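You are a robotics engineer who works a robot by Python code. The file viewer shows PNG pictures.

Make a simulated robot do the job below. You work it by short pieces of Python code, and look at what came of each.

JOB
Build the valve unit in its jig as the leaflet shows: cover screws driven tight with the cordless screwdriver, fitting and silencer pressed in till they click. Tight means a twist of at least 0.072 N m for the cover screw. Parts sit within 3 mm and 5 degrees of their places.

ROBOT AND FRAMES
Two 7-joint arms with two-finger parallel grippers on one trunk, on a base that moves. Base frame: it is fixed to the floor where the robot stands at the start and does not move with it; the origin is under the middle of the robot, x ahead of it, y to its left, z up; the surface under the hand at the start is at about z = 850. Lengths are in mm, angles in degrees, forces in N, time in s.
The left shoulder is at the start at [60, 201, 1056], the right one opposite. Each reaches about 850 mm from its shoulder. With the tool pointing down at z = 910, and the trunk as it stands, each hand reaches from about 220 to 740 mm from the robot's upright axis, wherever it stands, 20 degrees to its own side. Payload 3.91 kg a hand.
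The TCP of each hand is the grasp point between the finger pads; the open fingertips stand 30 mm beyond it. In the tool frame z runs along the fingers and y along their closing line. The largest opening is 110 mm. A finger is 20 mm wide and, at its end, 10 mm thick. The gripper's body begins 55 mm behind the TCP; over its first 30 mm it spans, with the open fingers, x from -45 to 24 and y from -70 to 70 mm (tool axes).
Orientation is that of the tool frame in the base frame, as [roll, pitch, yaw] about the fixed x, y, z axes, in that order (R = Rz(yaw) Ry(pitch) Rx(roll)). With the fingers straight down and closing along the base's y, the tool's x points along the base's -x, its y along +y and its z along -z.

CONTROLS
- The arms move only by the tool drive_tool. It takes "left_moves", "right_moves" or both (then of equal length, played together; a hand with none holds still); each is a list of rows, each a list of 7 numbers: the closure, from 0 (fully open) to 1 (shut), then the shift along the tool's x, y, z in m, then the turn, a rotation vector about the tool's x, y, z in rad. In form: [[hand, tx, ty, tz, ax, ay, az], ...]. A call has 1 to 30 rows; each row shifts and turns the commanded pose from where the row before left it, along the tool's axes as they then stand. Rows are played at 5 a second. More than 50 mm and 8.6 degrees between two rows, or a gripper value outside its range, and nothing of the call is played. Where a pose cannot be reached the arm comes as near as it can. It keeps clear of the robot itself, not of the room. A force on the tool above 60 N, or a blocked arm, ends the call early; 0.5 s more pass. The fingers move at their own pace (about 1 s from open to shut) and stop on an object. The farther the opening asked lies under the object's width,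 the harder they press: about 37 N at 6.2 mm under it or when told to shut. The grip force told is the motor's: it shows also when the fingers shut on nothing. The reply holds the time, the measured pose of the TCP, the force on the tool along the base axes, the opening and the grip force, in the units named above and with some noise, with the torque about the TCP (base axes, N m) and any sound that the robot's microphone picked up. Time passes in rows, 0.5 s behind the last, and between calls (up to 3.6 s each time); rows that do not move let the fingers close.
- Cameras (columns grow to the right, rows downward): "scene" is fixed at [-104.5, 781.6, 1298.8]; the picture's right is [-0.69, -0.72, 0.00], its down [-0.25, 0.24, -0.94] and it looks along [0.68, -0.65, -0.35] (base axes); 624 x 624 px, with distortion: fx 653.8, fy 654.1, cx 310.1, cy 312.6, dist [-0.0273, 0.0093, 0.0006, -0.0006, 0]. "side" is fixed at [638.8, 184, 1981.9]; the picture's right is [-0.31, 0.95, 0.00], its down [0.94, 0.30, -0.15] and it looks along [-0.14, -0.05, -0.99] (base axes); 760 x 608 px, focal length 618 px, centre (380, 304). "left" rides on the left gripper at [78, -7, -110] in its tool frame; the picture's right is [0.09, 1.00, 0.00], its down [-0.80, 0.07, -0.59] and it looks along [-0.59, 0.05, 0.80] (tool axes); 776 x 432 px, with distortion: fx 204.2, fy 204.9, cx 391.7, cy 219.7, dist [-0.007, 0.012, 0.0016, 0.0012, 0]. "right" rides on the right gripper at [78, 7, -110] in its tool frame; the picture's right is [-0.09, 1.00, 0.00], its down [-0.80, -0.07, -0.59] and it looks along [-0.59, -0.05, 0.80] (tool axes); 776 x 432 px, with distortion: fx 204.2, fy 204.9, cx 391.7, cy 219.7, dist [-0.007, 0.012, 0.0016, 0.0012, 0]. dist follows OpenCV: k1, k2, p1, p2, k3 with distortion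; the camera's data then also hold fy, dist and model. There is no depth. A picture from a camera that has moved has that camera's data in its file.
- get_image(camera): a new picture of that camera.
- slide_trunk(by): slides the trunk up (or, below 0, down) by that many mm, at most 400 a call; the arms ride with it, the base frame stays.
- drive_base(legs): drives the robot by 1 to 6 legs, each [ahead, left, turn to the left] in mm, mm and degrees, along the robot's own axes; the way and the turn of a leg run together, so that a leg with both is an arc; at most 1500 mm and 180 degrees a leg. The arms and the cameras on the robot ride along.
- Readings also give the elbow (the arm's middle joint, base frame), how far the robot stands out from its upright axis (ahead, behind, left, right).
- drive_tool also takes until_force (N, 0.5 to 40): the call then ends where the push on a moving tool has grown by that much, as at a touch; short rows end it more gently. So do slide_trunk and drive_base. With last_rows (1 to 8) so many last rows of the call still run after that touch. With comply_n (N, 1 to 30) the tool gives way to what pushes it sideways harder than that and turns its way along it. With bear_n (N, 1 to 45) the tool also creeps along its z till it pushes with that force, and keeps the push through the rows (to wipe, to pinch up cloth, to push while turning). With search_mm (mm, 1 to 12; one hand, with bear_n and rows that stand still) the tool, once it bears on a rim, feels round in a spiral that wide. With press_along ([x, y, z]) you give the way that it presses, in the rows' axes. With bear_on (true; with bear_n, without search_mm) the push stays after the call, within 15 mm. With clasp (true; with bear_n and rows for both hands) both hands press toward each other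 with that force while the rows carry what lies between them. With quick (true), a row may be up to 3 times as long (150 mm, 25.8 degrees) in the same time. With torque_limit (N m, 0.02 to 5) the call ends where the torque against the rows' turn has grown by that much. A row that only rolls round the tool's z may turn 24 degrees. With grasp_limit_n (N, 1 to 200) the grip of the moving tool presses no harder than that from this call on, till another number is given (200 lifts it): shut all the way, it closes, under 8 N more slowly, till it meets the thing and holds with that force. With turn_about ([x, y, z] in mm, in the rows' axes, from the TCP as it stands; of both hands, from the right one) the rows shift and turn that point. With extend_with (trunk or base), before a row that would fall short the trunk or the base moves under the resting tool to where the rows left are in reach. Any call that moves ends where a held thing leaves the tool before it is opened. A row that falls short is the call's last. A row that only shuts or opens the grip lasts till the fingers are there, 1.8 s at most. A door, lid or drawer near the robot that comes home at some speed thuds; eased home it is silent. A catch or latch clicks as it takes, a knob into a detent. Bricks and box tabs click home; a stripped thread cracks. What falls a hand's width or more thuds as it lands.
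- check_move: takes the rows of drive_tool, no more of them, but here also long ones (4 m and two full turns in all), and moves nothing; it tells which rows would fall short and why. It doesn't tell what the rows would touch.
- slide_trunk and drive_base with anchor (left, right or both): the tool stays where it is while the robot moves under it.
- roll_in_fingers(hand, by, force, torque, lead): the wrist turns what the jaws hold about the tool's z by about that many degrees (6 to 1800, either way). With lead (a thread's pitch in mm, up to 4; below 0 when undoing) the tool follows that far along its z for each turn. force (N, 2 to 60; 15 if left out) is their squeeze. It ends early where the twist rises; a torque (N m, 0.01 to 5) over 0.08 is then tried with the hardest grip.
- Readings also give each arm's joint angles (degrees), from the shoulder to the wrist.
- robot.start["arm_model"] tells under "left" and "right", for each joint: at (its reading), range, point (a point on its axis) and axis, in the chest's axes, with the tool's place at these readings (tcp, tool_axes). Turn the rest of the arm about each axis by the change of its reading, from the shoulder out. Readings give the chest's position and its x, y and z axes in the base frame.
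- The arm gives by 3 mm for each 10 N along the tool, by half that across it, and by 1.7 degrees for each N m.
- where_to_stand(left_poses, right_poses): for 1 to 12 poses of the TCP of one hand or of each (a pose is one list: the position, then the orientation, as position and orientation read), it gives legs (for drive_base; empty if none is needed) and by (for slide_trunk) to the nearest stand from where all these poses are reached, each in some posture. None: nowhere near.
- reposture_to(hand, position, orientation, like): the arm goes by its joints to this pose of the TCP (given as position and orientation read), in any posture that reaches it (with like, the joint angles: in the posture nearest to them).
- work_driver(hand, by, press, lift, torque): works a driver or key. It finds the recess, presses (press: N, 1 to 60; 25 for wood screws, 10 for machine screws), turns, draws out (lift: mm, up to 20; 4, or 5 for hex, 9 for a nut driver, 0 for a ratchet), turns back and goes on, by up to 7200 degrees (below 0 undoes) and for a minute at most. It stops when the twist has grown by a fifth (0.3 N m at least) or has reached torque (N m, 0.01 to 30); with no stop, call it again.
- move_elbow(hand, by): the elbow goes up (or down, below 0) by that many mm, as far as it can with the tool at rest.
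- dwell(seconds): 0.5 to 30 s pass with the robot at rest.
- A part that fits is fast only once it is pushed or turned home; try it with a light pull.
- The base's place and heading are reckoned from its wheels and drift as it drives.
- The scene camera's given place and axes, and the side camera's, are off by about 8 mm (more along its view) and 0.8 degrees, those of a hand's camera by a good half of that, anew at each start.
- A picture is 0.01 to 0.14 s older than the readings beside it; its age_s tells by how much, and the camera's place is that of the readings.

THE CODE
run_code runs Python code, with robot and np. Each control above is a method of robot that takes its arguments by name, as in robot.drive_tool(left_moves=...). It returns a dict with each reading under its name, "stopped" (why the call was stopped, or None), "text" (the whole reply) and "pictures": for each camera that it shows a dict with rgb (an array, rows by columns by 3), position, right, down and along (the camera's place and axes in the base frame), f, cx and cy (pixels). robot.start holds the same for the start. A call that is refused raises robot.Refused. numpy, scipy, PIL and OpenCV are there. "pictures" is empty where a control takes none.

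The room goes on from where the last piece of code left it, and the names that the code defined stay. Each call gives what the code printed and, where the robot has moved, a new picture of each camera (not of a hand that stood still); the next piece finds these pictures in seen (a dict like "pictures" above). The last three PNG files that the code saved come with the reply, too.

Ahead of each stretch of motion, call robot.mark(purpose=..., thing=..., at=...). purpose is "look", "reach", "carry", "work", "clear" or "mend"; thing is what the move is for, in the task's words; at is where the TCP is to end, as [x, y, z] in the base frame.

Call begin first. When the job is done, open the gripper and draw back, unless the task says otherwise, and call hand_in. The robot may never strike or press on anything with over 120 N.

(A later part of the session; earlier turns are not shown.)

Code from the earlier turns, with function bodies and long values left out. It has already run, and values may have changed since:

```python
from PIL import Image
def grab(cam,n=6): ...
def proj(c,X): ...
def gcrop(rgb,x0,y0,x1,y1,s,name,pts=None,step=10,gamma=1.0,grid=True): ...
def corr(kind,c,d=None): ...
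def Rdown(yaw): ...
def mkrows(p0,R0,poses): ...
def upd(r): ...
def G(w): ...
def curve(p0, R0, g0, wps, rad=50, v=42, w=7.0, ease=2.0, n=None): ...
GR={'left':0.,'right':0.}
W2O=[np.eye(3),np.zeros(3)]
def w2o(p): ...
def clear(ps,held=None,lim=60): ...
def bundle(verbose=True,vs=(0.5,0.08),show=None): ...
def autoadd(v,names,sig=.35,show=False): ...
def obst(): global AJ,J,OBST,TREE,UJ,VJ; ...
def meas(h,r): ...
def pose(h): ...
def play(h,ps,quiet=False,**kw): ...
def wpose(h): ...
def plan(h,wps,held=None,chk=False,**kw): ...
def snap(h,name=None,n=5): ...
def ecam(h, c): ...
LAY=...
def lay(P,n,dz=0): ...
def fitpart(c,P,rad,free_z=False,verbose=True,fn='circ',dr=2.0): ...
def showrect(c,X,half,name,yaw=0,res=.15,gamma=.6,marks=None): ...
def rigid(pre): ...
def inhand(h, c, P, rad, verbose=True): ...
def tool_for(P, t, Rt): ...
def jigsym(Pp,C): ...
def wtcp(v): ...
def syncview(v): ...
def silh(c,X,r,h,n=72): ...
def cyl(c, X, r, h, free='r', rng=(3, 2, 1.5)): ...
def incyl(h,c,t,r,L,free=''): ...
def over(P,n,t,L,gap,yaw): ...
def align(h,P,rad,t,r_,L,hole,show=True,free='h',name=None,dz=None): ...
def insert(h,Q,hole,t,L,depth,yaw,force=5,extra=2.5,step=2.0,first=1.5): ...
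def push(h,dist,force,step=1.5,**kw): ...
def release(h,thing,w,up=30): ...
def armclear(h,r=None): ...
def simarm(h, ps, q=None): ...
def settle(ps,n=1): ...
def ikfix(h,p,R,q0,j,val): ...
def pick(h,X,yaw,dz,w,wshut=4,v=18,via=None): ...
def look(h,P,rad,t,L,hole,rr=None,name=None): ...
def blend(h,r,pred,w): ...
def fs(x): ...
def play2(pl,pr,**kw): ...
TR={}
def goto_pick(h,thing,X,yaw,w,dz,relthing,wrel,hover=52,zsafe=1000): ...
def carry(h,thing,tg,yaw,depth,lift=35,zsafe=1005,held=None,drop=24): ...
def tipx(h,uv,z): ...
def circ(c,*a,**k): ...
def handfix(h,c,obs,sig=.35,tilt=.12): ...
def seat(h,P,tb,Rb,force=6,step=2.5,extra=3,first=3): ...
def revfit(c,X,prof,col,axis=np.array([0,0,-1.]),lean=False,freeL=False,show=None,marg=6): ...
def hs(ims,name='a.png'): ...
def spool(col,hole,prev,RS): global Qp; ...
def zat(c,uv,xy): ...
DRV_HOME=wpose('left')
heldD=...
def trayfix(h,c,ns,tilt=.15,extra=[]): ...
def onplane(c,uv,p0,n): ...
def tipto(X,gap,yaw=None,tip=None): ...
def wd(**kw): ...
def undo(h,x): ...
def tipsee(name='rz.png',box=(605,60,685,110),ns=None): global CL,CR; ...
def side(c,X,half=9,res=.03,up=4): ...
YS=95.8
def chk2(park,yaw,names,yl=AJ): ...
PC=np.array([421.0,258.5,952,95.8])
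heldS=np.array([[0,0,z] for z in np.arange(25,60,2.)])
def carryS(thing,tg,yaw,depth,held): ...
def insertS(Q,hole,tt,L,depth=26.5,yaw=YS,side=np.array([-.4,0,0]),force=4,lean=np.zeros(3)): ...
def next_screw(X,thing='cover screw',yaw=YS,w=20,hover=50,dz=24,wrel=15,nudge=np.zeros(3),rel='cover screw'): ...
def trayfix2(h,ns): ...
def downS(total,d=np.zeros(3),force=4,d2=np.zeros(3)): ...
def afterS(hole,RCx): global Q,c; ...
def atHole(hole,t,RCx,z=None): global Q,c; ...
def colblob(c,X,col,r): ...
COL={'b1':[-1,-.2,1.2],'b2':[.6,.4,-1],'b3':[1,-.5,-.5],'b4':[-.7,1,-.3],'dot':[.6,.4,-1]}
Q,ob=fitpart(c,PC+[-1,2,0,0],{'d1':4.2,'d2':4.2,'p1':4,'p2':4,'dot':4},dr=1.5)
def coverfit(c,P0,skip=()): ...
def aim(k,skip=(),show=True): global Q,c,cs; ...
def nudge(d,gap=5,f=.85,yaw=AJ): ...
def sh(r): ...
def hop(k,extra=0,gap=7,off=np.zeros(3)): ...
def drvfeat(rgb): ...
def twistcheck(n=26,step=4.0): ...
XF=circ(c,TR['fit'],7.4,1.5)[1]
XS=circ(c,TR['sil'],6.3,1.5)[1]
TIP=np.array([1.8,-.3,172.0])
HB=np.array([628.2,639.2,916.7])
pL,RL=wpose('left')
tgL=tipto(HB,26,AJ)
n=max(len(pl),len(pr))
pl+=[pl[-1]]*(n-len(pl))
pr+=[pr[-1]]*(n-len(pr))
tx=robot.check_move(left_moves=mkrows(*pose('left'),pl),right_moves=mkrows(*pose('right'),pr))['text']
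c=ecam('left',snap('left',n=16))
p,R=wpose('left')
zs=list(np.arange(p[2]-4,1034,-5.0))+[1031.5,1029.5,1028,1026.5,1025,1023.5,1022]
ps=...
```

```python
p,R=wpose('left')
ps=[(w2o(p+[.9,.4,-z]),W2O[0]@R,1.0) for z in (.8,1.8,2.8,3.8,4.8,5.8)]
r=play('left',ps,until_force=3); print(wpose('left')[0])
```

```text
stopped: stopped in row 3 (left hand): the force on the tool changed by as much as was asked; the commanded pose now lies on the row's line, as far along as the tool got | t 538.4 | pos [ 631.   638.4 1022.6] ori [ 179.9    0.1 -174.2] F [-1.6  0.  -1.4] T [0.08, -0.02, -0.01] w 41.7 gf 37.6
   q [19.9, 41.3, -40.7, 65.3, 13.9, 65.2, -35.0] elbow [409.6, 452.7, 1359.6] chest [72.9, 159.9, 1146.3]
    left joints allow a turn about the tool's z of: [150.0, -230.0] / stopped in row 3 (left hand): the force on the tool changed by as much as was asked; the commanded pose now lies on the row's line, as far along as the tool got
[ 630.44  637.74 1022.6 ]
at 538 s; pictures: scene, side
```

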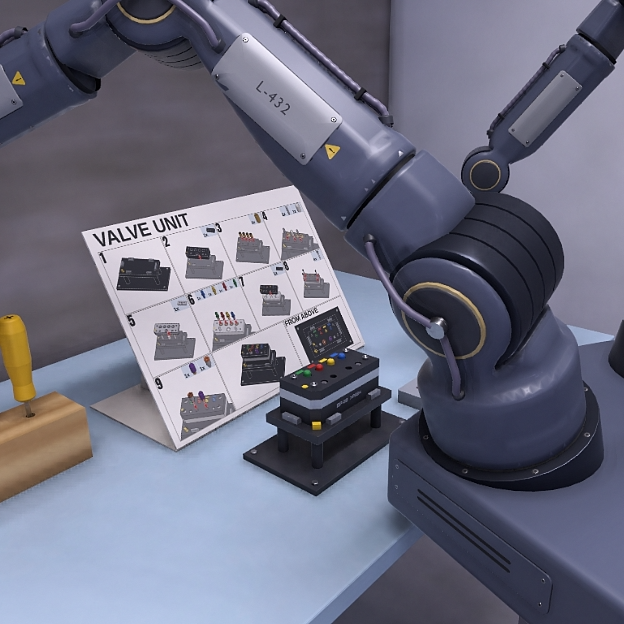

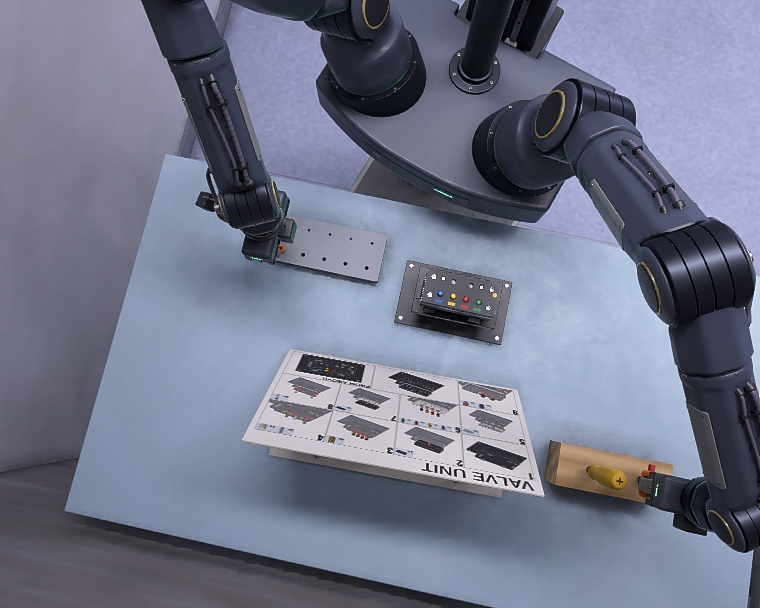

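```python
p,R=wpose('left'); REST=np.array([520,590,1165.])
robot.mark(purpose='clear',thing='cordless screwdriver',at=list(map(float,w2o(REST))))
r=play('left',[(w2o(p),W2O[0]@R,G(68))])
c=snap('left'); gcrop(c['rgb'],300,110,480,270,5,'lz.png')
if abs(r['left_force'][0])<2.5 and abs(r['left_force'][1])<2.5 and r['left_grip_width']>60:
    ps=plan('left',[(p+[0,0,105],AJ,G(68),0),(p+[0,0,135],AJ,G(80),28),(REST,AJ,G(110))],v=30)
    r=play('left',ps)
```

```text
stopped: None | t 539.1 | pos [ 630.3  636.8 1024.2] ori [-180.     0.1 -174.2] F [-0.1  0.  -0.3] T [0.03, 0.0, 0.01] w 67.6 gf 0.0
   q [19.8, 41.3, -40.7, 65.1, 13.9, 65.4, -34.8] elbow [409.6, 452.7, 1359.6] chest [73.1, 159.8, 1146.3]
    left joints allow a turn about the tool's z of: [150.0, -230.0]
11 rows; clear {'yellowdrv': (17, 1)}
stopped: None | t 541.9 | pos [ 520.5  591.5 1166.1] ori [-179.9    0.1 -174. ] F [-0.4 -0.1  0.1] T [-0.01, 0.04, 0.0] w 107.8 gf 0.1
   q [-0.6, 11.0, -46.2, 84.4, -6.5, 73.8, -24.7] elbow [258.3, 438.9, 1457.6] chest [73.3, 159.1, 1147.7]
    left joints allow a turn about the tool's z of: [150.0, -250.0]
at 542 s; pictures: scene, left, side, lz.png
```

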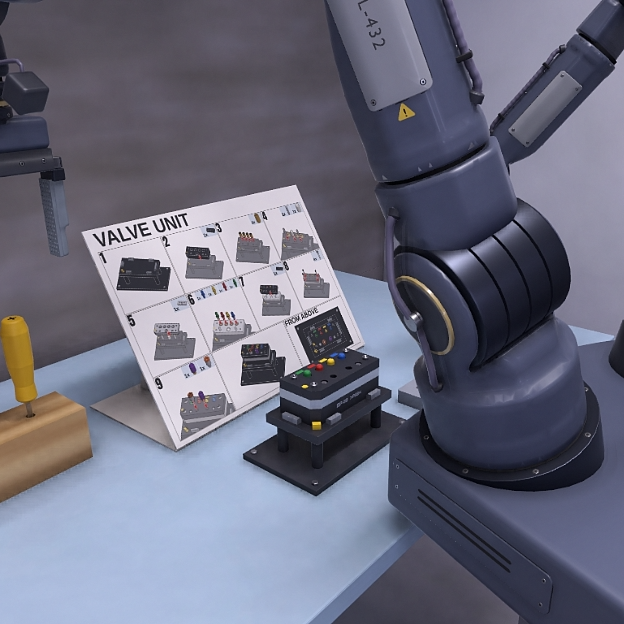

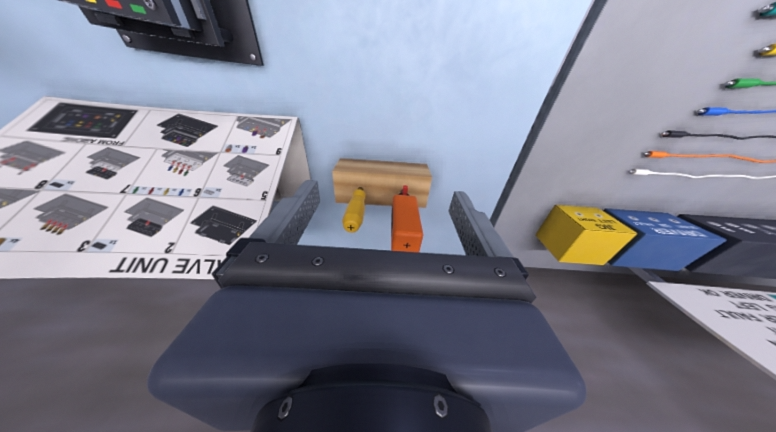

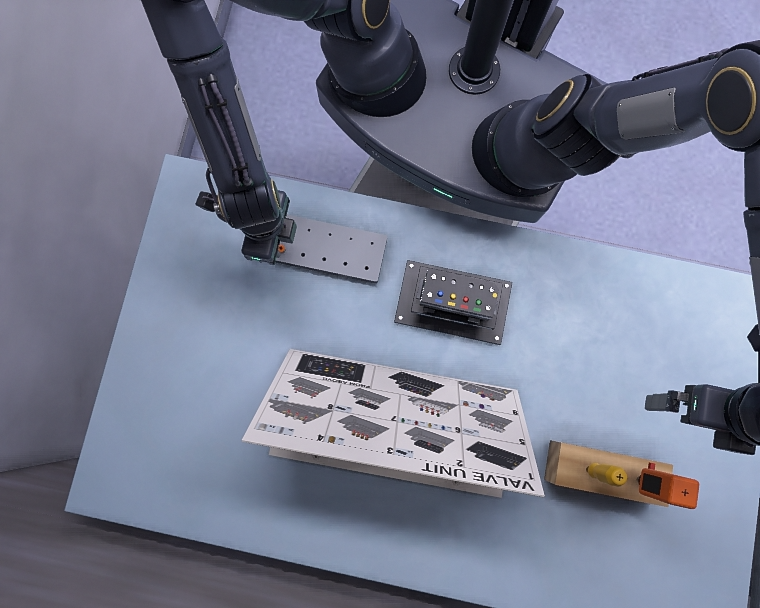

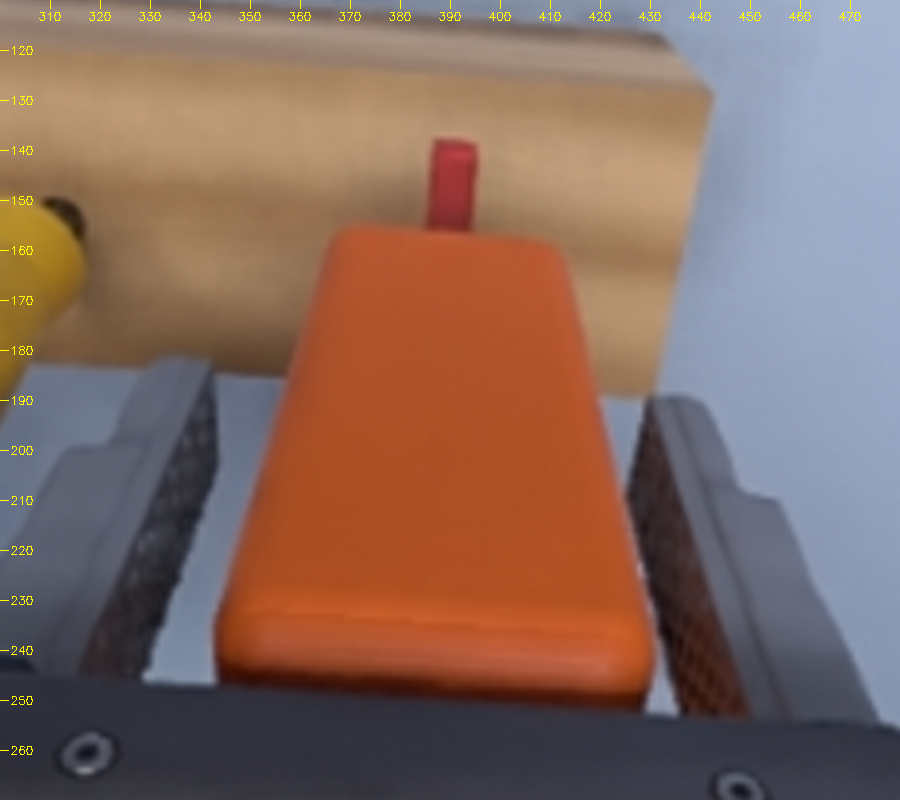

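```python
c=trayfix2('right',['pin1','pin2','yellow','green'])
XF=circ(c,TR['fit'],7.4,1.5)[1]; print(XF,wpose('right')[0])
robot.mark(purpose='reach',thing='fitting',at=list(map(float,w2o(XF+[0,0,20]))))
r=pick('right',XF+[-.4,0,0],YS,20.5,30,wshut=7,v=18)
c=trayfix2('right',['pin1','pin2','sc4']); p,R=wpose('right')
o=circ(c,np.r_[XF[:2],881.9],7.4,1.5); t=R.T@(o[1]-p); print('ring in tool',t,o[2:])
gcrop(c['rgb'],355,165,415,225,12,'rz.png',step=5,pts=proj(c,[o[1]]),gamma=.7)
```

```text
hand fix [ 0.03  0.47  0.02 -0.   -0.01 -0.06] res [-0.  -0.1  0.1  0.1  0.1  0.1 -0.1 -0.1]
[428.33 -71.73 881.94] [429.05 -71.84 952.86]
5 rows; clear {'tray': (0, 4), 'table': (25, 4)}
stopped: None | t 544.1 | pos [430.5 -71.  905.4] ori [179.7   0.1 -84.3] F [-0.6  0.4 -0.5] T [-0.03, -0.02, 0.0] w 13.0 gf 26.5
   q [-4.0, 44.5, 3.0, 115.8, -46.8, 30.9, -59.1] elbow [299.2, -168.4, 1377.9] chest [73.4, 159.1, 1147.7]
    right joints allow a turn about the tool's z of: [330.0, -130.0]
hand fix [-0.57 -0.26  0.34  0.    0.   -0.07] res [-0.1 -0.2  0.1  0.1 -0.   0.1]
ring in tool [-0.62 -0.02 21.91] (np.float64(6.627738074430215), np.float64(0.14006445169641618))
at 544 s; pictures: scene, right, side, rz.png
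```

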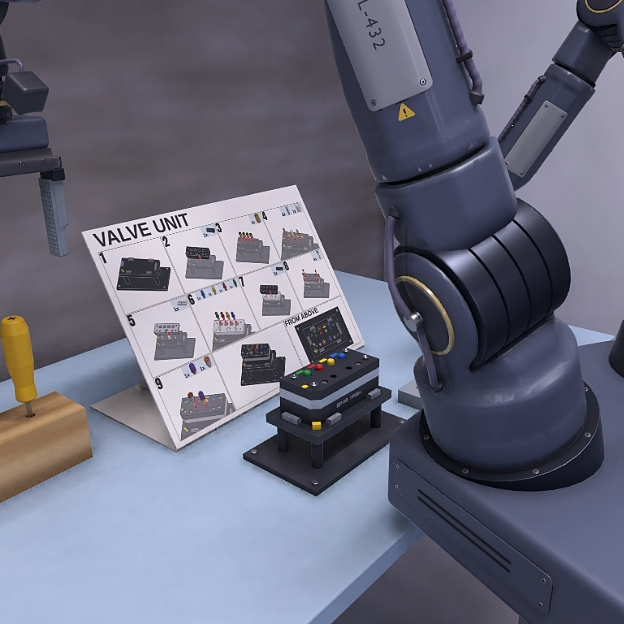

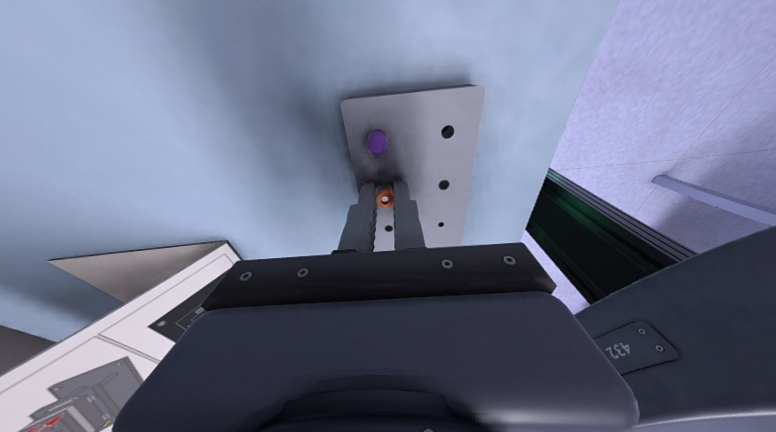

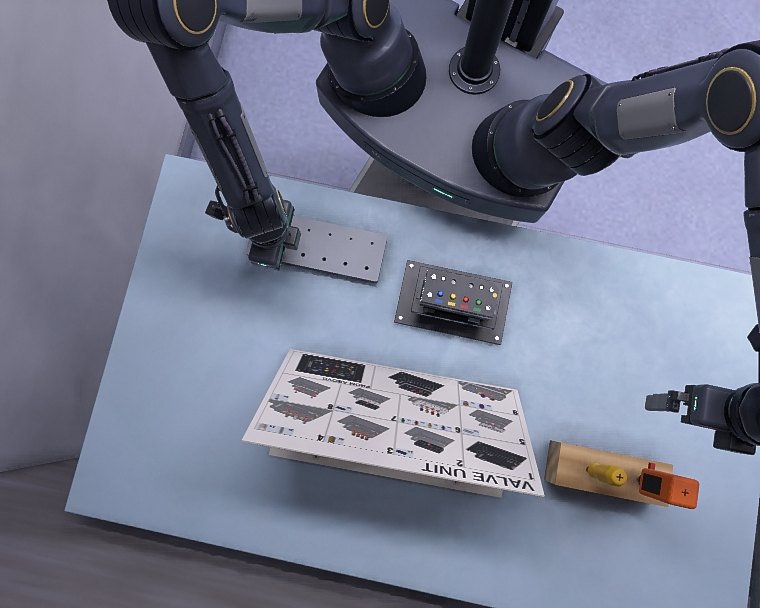

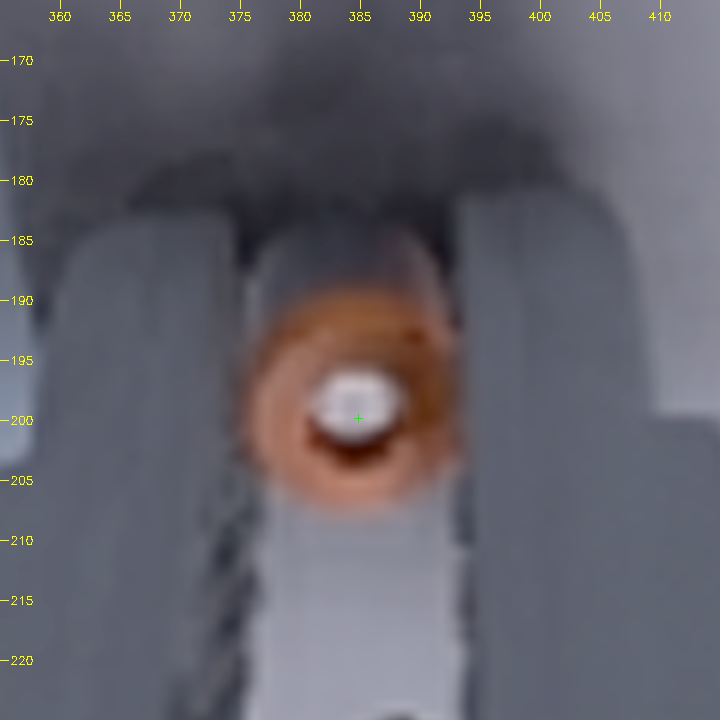

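```python
t=np.array([-.5,-.4,21.9]); LS=32
GR['right']=G(5)
PCr=np.array([421.0,260.2,952.0,95.6])
tg=over(PCr,'p2',t,LS,5,YS)
r=carryS('fitting',tg,YS,21,heldS)
c=ecam('right',snap('right',n=16)); p,R=wpose('right'); print(p)
gcrop(c['rgb'],320,70,440,220,6,'rz.png',pts=proj(c,[lay(PCr,n) for n in ('p1','p2','d1','d2')]+[p+R@(t+[0,0,LS])]),gamma=.6)
cs=corr('scene',grab('scene',20)); u=proj(cs,[p+R@(t+[0,0,z]) for z in (0,16,24,32)]+[lay(PC,'p2')]); print(u)
gcrop(cs['rgb'],u[-1,0]-22,u[-1,1]-38,u[-1,0]+22,u[-1,1]+10,20,'sz.png',step=5,pts=u,gamma=.6)
```

```text
15 rows; clear {'tray': (2, 0), 'table': (6, 0), 'jig': (3, 14)}
stopped: None | t 547.6 | pos [ 405.7  275.  1010.6] ori [-179.9    0.1  -84. ] F [0.8 0.6 0.4] T [-0.02, -0.03, -0.03] w 12.9 gf 25.4
   q [-45.8, 57.1, 18.0, 90.3, -31.3, 56.3, -27.8] elbow [311.3, 32.4, 1389.3] chest [73.8, 160.3, 1146.3]
    right joints allow a turn about the tool's z of: [250.0, -160.0]
[ 403.69  274.5  1010.69]
[[330.56 348.45]
 [330.56 360.73]
 [330.56 366.8 ]
 [330.56 372.82]
 [332.76 375.69]]
at 548 s; pictures: scene, right, side, rz.png, sz.png
```

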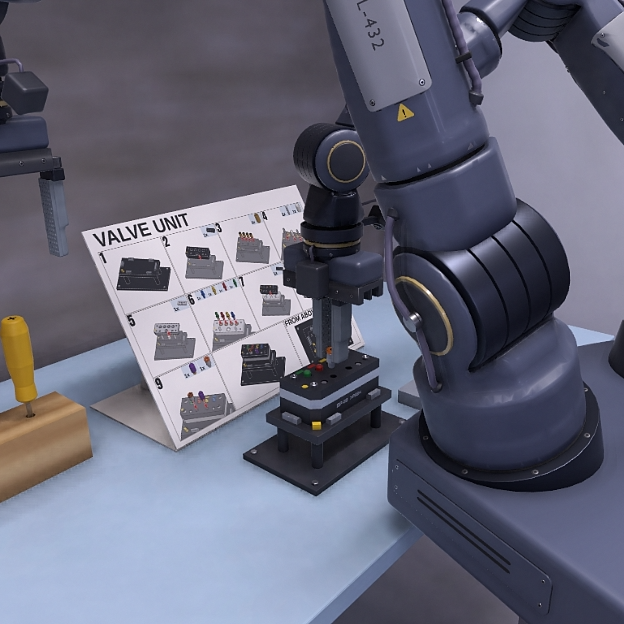

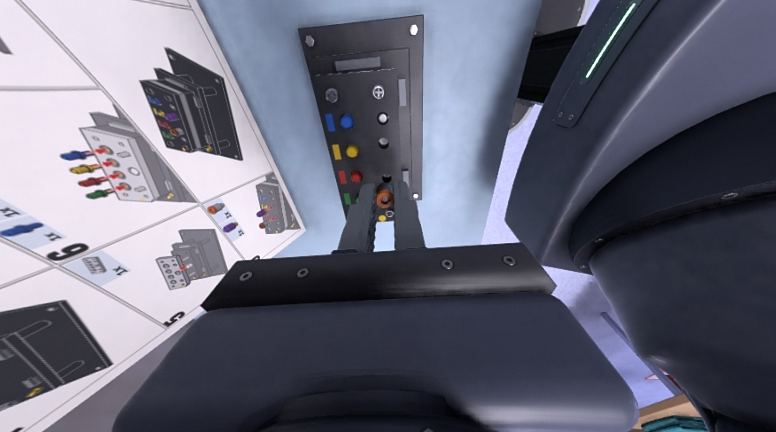

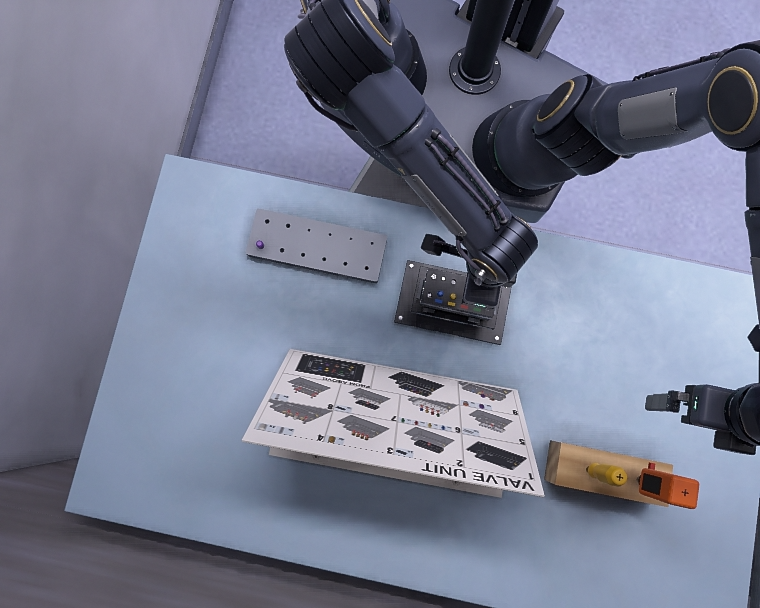

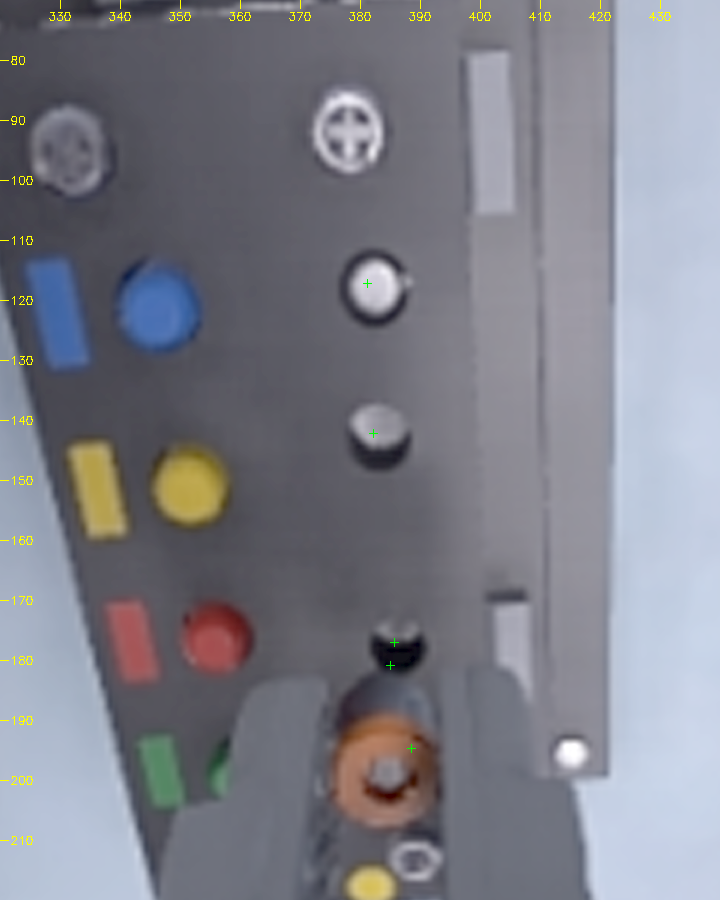

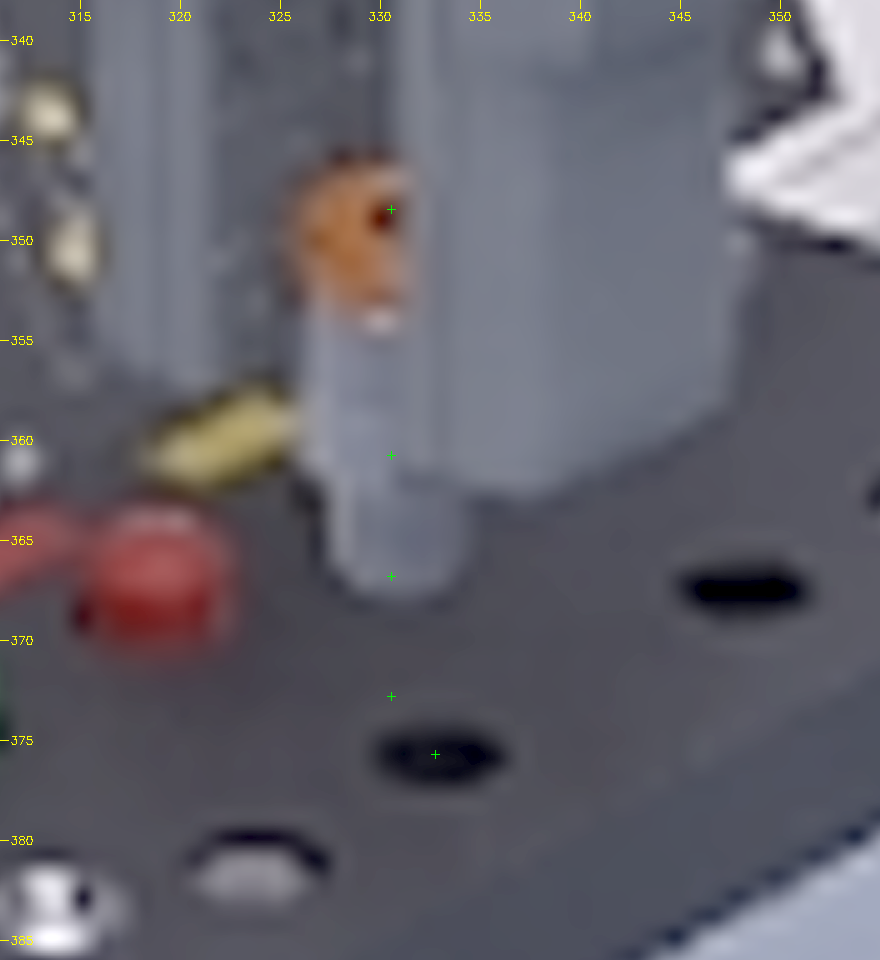

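```python
def portlook(hole,rr,RCx,L=24,name='rz.png'):
    global Q,c,cs,t
    c=ecam('right',snap('right',n=24)); Q,ob=fitpart(c,PCr,RCx,free_z=True); p,R=wpose('right')
    o=circ(c,p+R@t,rr,1.0); print('top in tool',R.T@(o[1]-p),np.round(o[2:],2),'| hole in tool',R.T@(lay(Q,hole)-p))
    a=gcrop(c['rgb'],366,165,404,213,16,None,step=5,pts=proj(c,[lay(Q,hole),p+R@t,p+R@(t+[0,0,L])]),gamma=.7)
    cs=corr('scene',grab('scene',24)); u=proj(cs,[lay(PC,hole)])
    b=gcrop(cs['rgb'],u[0,0]-17,u[0,1]-38,u[0,0]+17,u[0,1]+10,16,None,step=5,gamma=.6)
    n=min(len(a),len(b)); Image.fromarray(np.hstack([a[:n],b[:n]])).save(name)
LAY['s1h']=LAY['s1']
portlook('p2',7.0,{'d1':4.2,'p1':4.1,'p2':4.1})
for k in('d1','p1','p2'): 
    o=circ(c,lay(Q,k),4.15,.8); print(k,o[0],R.T@(o[1]-p),np.round(o[2:],2))
for k in('b1','b2','b3'): print(k,colblob(c,lay(Q,k,4),COL[k],5)[1]-lay(Q,k))
```

```text
pose [420.37 260.37 952.93  94.99] | px res {'d1': (0.1, 3.1), 'p1': (0.2, 4.2), 'p2': (0.1, 4.1)}
top in tool [-0.8  -0.07 21.9 ] [6.72 0.22] | hole in tool [ 0.55  0.64 57.76]
d1 [382.39 117.93] [48.53  2.32 57.73] [4.15 0.  ]
p1 [383.08 142.96] [30.47  0.97 57.74] [4.25 0.06]
p2 [386.28 177.72] [ 0.59  0.7  57.76] [4.1  0.08]
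b1 [-0.73 -0.07  4.  ]
b2 [-0.65 -0.34  4.  ]
b3 [-0.14 -0.64  4.  ]
at 548 s; pictures: rz.png
```

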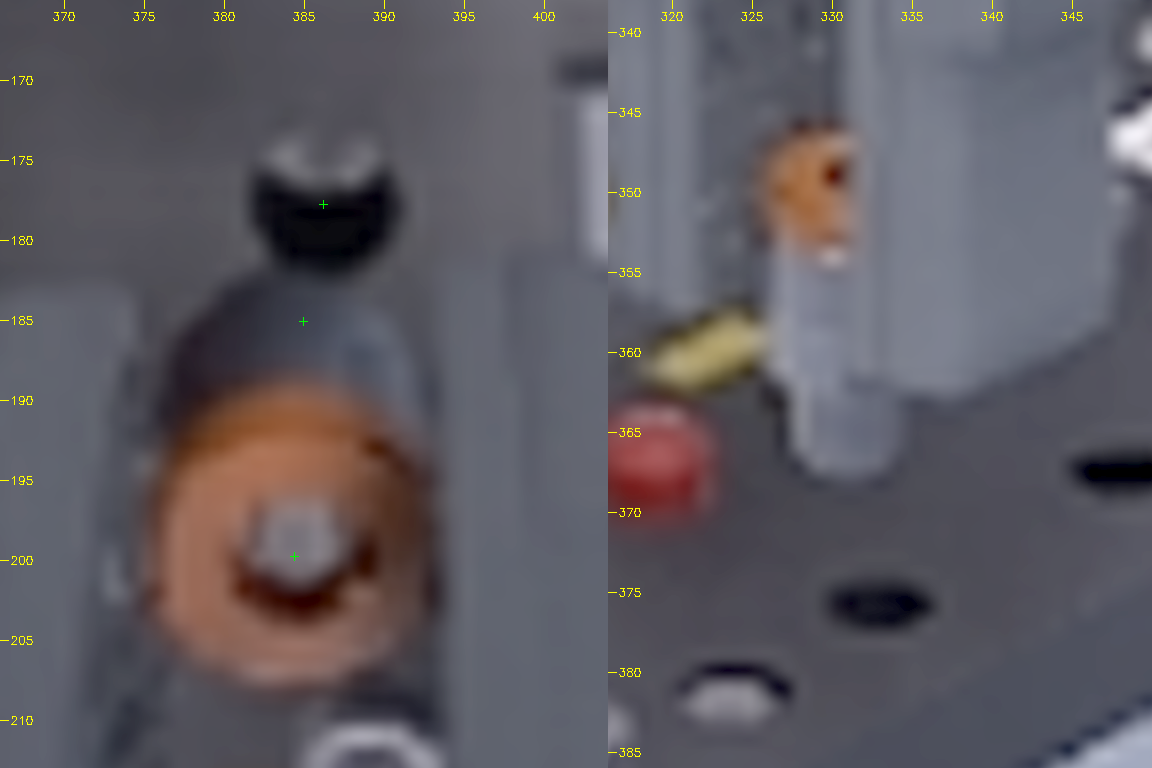

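```python
p,R=wpose('right'); g=GR['right']
d=np.array([-.7,-1.5,0])
ps=[(w2o(p+d*f+[0,0,z]),W2O[0]@Rdown(YS),g) for f,z in [(.5,-2.5),(1,-6),(1,-8.6),(1,-9.3)]]
r=play('right',ps,until_force=4)
portlook('p2',7.0,{'d1':4.2,'p1':4.1})
```

```text
stopped: None | t 548.6 | pos [ 405.4  274.  1002.5] ori [-179.9    0.   -84. ] F [ 0.5 -1.  -0.2] T [0.0, -0.01, 0.03] w 12.9 gf 26.1
   q [-45.6, 57.7, 17.6, 91.1, -31.7, 55.0, -27.5] elbow [308.1, 34.1, 1385.7] chest [73.9, 160.3, 1146.3]
    right joints allow a turn about the tool's z of: [250.0, -160.0]
pose [421.38 264.2  937.73  95.17] | px res {'d1': (0.0, 3.3), 'p1': (0.0, 3.2)}
top in tool [-0.81 -0.05 21.9 ] [6.72 0.17] | hole in tool [-4.19 -1.3  64.05]
at 549 s; pictures: scene, right, side, rz.png
```

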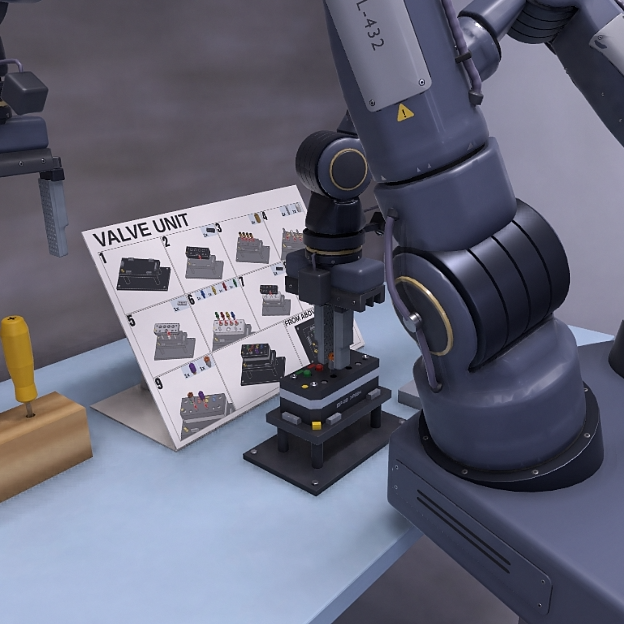

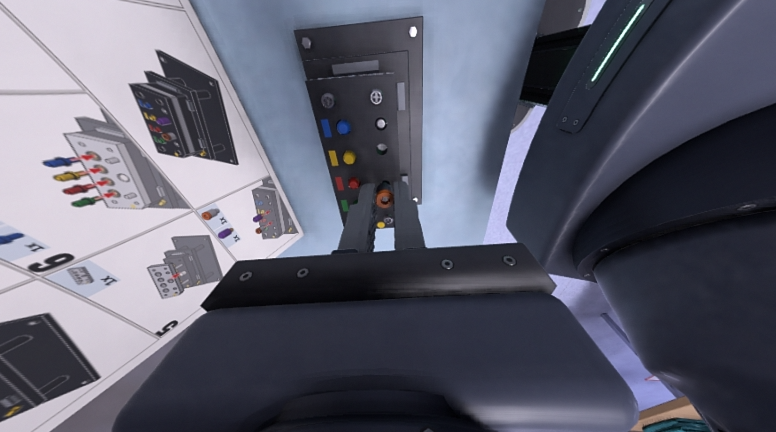

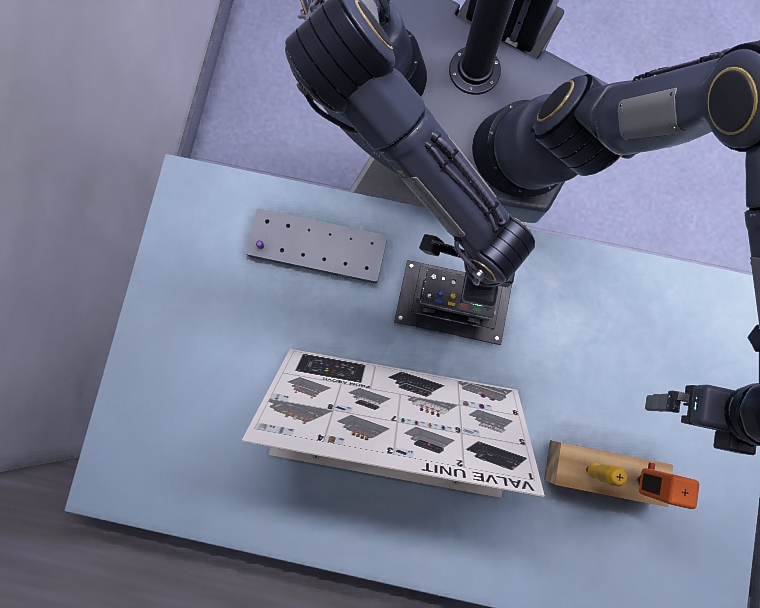

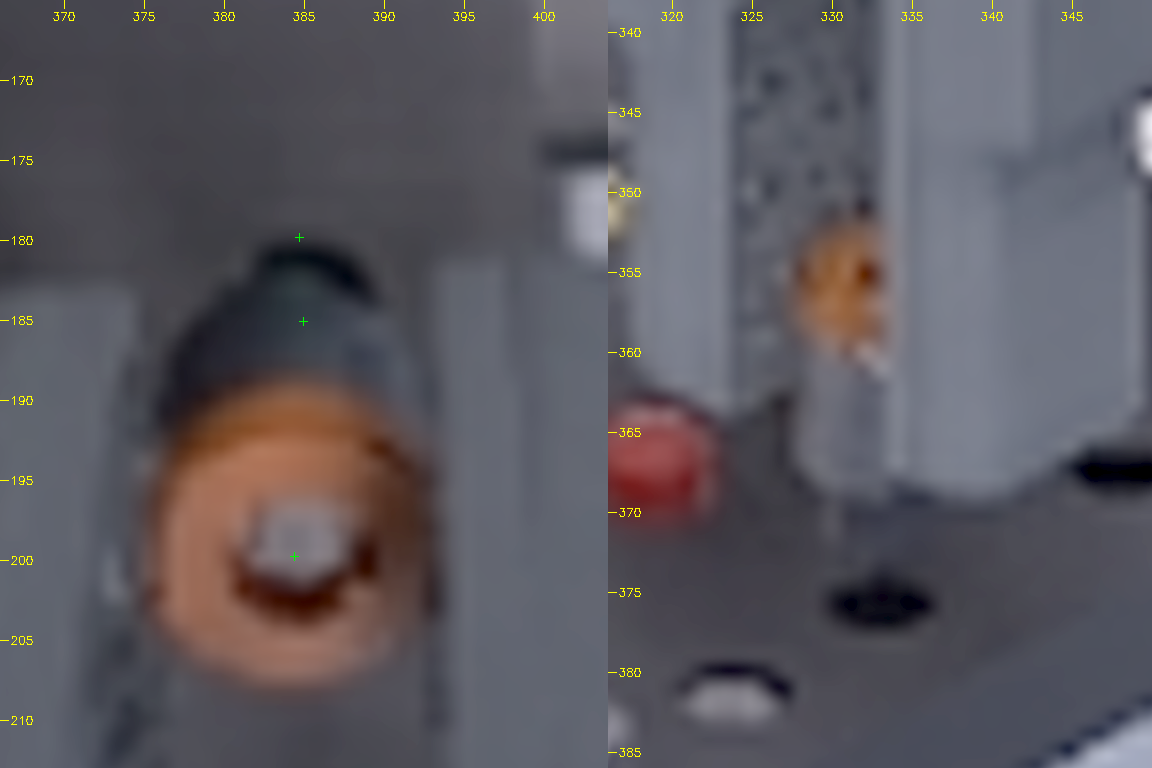

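```python
p,R=wpose('right'); print(p)
Q0=np.array([420.37,260.37,952.9,95.0])
for z in (952.2,953.2):
    Q=Q0.copy(); Q[2]=z
    ob={k:circ(c,lay(Q,k),4.2,.9) for k in('d1','p1')}
    print(z,{k:(R.T@(o[1]-p)).round(2).tolist()+[round(float(o[2]),2)] for k,o in ob.items()},{k:(R.T@(colblob(c,lay(Q,k,4),COL[k],5)[1]-p)).round(2).tolist() for k in('b1','b2')})
print(proj(c,[p+R@np.array([-.7,-.3,z]) for z in (46,49.5,50.5)]))
gcrop(c['rgb'],365,110,405,195,12,'rz.png',step=5,gamma=.6)
```

```text
[ 403.19  273.39 1001.78]
952.2 {'d1': [46.54, 1.04, 49.58, 3.08], 'p1': [28.44, -0.43, 49.58, 4.24]} {'b1': [46.88, -25.3, 45.59], 'b2': [24.98, -25.81, 45.59]}
953.2 {'d1': [46.73, 1.09, 48.58, 3.07], 'p1': [28.74, -0.36, 48.58, 4.22]} {'b1': [47.07, -25.07, 44.59], 'b2': [25.31, -25.58, 44.59]}
[[385.06 185.21]
 [385.13 183.34]
 [385.15 182.82]]
at 549 s; pictures: rz.png
```

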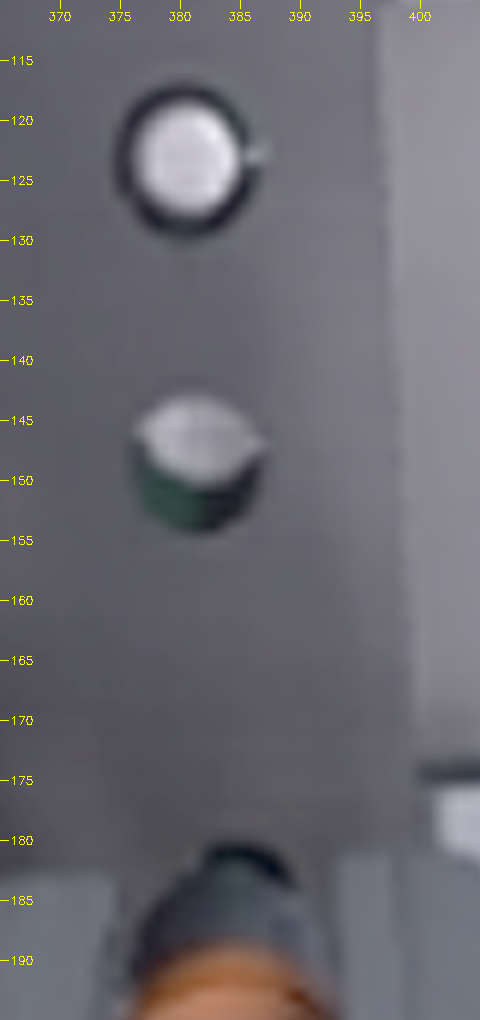

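```python
p,R=wpose('right'); g=GR['right']; P0F=p.copy()
d=np.array([.1,.25,0])
ps=[(w2o(p+d-[0,0,z]),W2O[0]@Rdown(YS),g) for z in [1.5,3,4.2,5.4,6.6,7.8,9,10.2,11.4,12.6,13.8]]
r=play('right',ps,until_force=6)
print('went',P0F[2]-wpose('right')[0][2])
def sc_(hole,name='sz.png'):
    cs=corr('scene',grab('scene',20)); u=proj(cs,[lay(PC,hole)])
    gcrop(cs['rgb'],u[0,0]-22,u[0,1]-30,u[0,0]+22,u[0,1]+12,18,name,step=5,gamma=.6)
sc_('p2')
```

```text
stopped: None | t 551.3 | pos [403.9 273.7 990.2] ori [-179.9    0.2  -83.9] F [-0.5  2.5  4.2] T [0.02, 0.05, 0.0] w 12.9 gf 25.3
   q [-45.6, 58.8, 17.1, 91.5, -32.3, 53.3, -27.1] elbow [312.9, 36.9, 1380.0] chest [73.7, 160.6, 1146.4]
    right joints allow a turn about the tool's z of: [250.0, -160.0] / heard: snap
went 13.022474999999986
at 551 s; pictures: scene, right, side, sz.png
```

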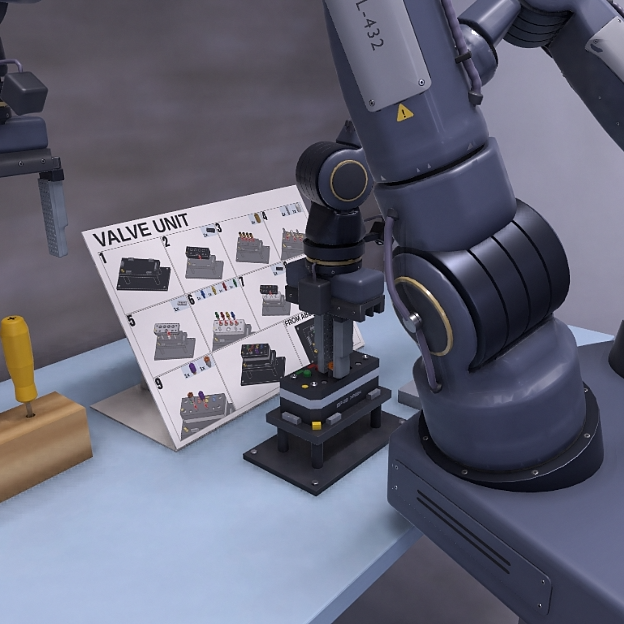

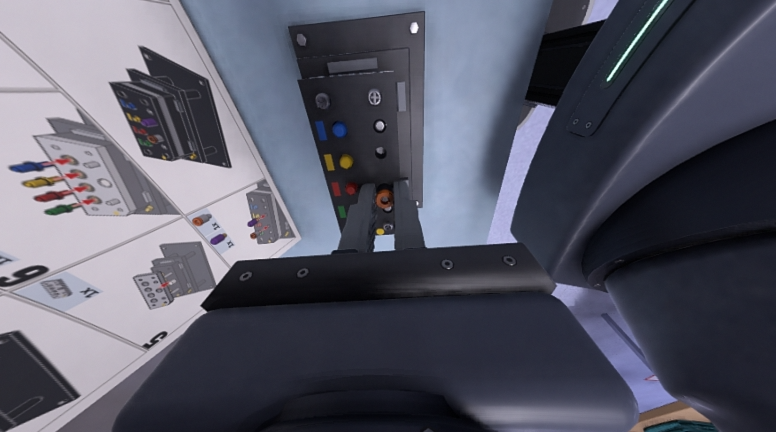

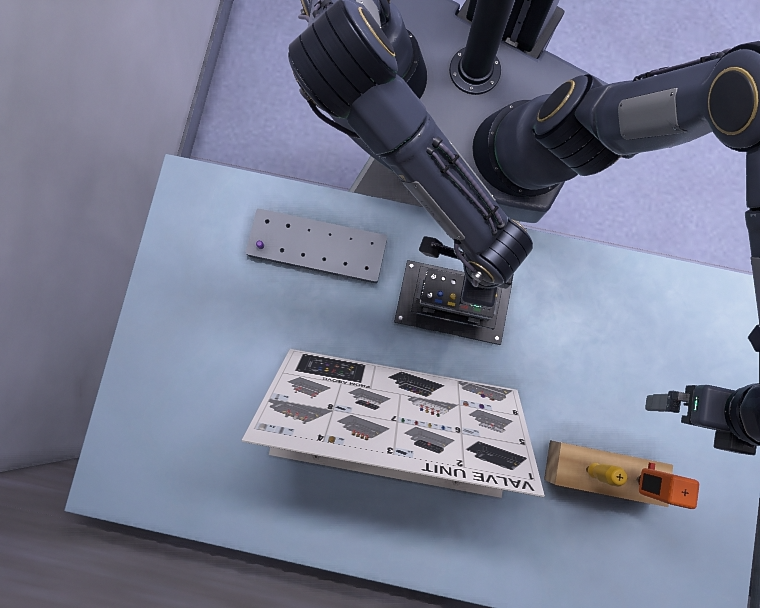

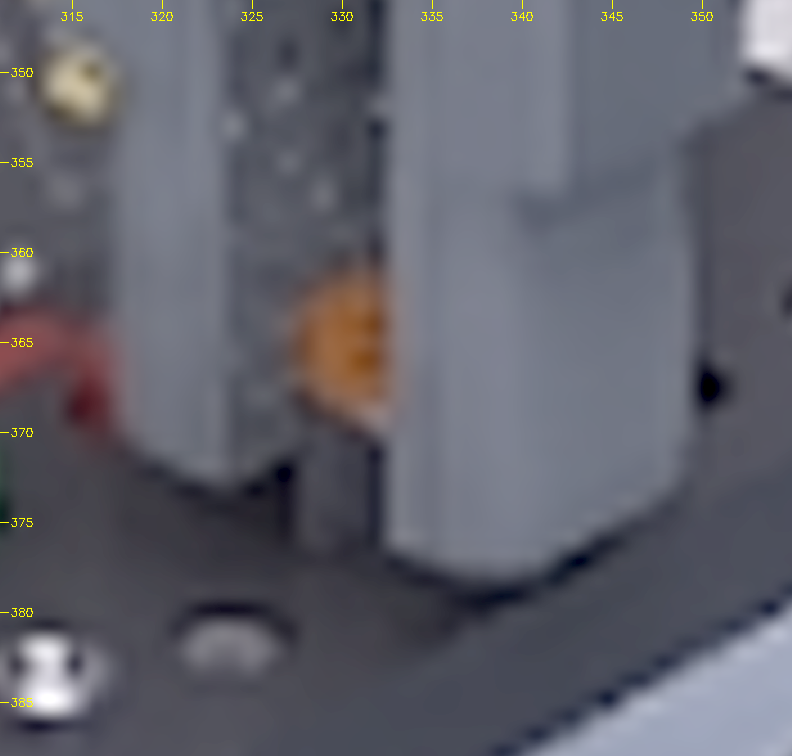

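```python
def shr(r): print(r['clock'],r['right_position'],'F',r['right_force'],r.get('right_mean force'),r['right_grip_width'],[l for l in r['text'].split('\n') if not l.startswith(('clock','left','right_','right joints','trunk travel','robot x','stands out','chest '))])
g=GR['right']; p,R=pose('right')
robot.mark(purpose='work',thing='fitting',at=list(map(float,p)))
dv=R.T@np.array([0,.8,0])/1000
r=upd(robot.drive_tool(right_moves=[[g,float(dv[0]),float(dv[1]),.001,0,0,0],[g,0,0,.001,0,0,0],[g,0,0,.0008,0,0,0],[g,0,0,0,0,0,0]],until_force=14)); shr(r)
f=r['right_force'][2]; blend('right',r,None,1)
dz=max(0,f)*.3+1.1; print(dz)
r=upd(robot.drive_tool(right_moves=[[g,0,0,-dz/3000,0,0,0]]*3+[[g,0,0,0,0,0,0]]*3)); shr(r)
blend('right',r,None,1); sc_('p2')
```

```text
552.3 [404.2, 273.9, 990.1] F [-0.2, -1.6, 10.4] None 12.9 []
4.220000000000001
553.6 [404.2, 273.8, 990.0] F [-0.2, 1.8, -1.2] [0.14, 1.96, -0.94] 12.7 []
at 554 s; pictures: scene, side, sz.png
```

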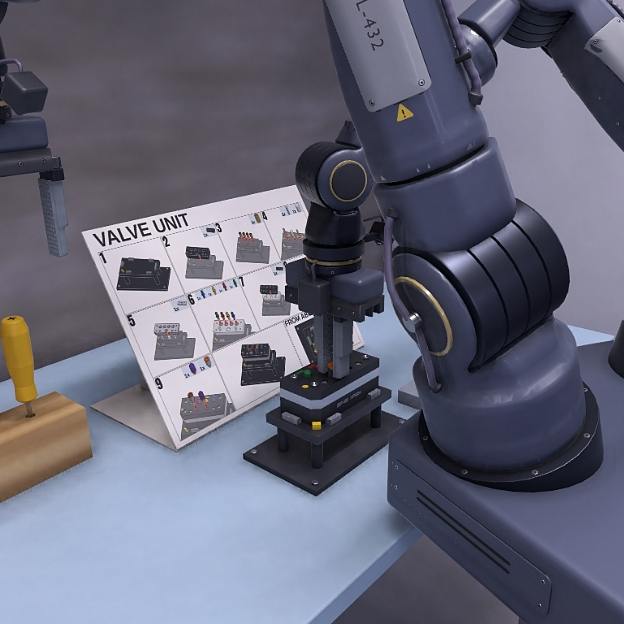

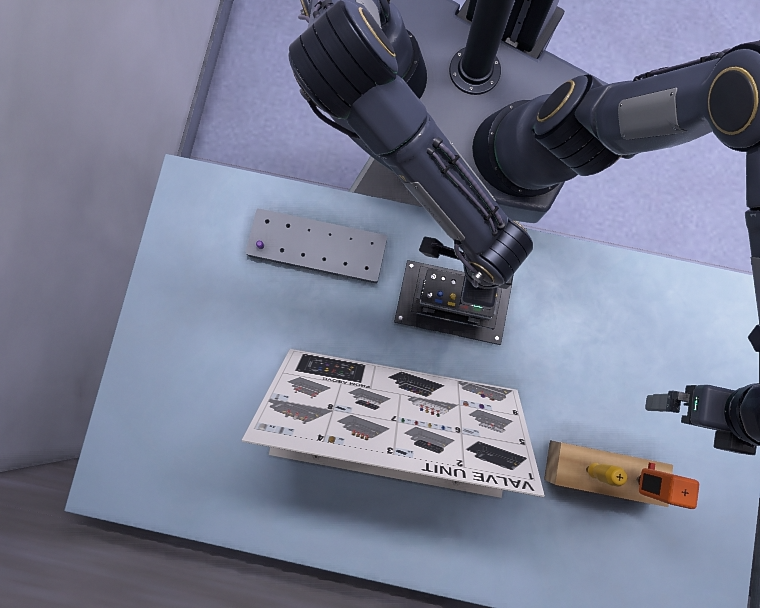

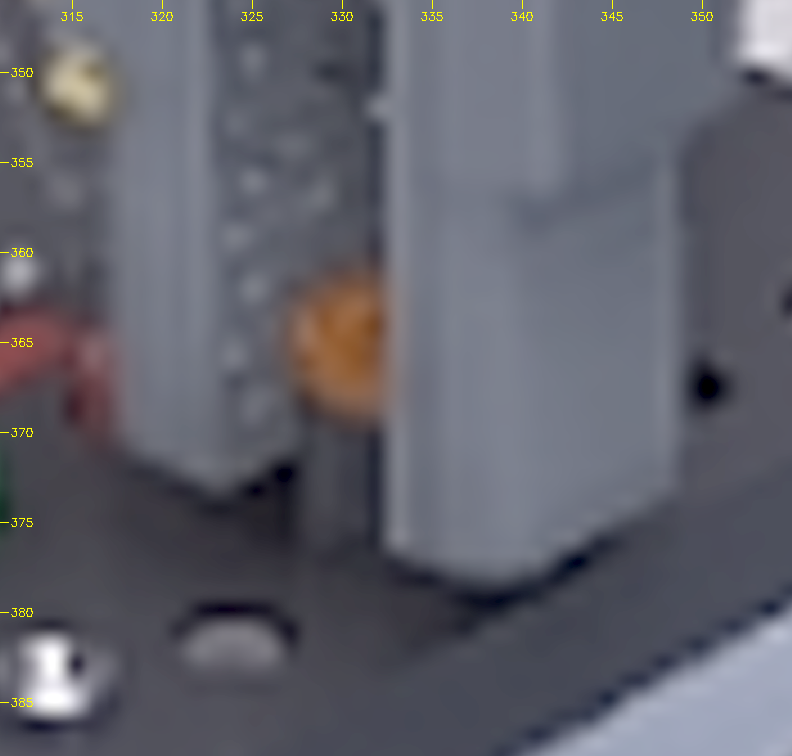

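```python
r=upd(robot.drive_tool(right_moves=[[g,0,0,-.0009,0,0,0]]+[[g,0,0,0,0,0,0]]*4)); shr(r)
blend('right',r,None,1); sc_('p2')
```

```text
554.7 [404.4, 273.8, 990.1] F [0.2, 0.2, -4.2] [-1.03, 1.04, -3.55] 12.7 []
at 555 s; pictures: scene, side, sz.png
```

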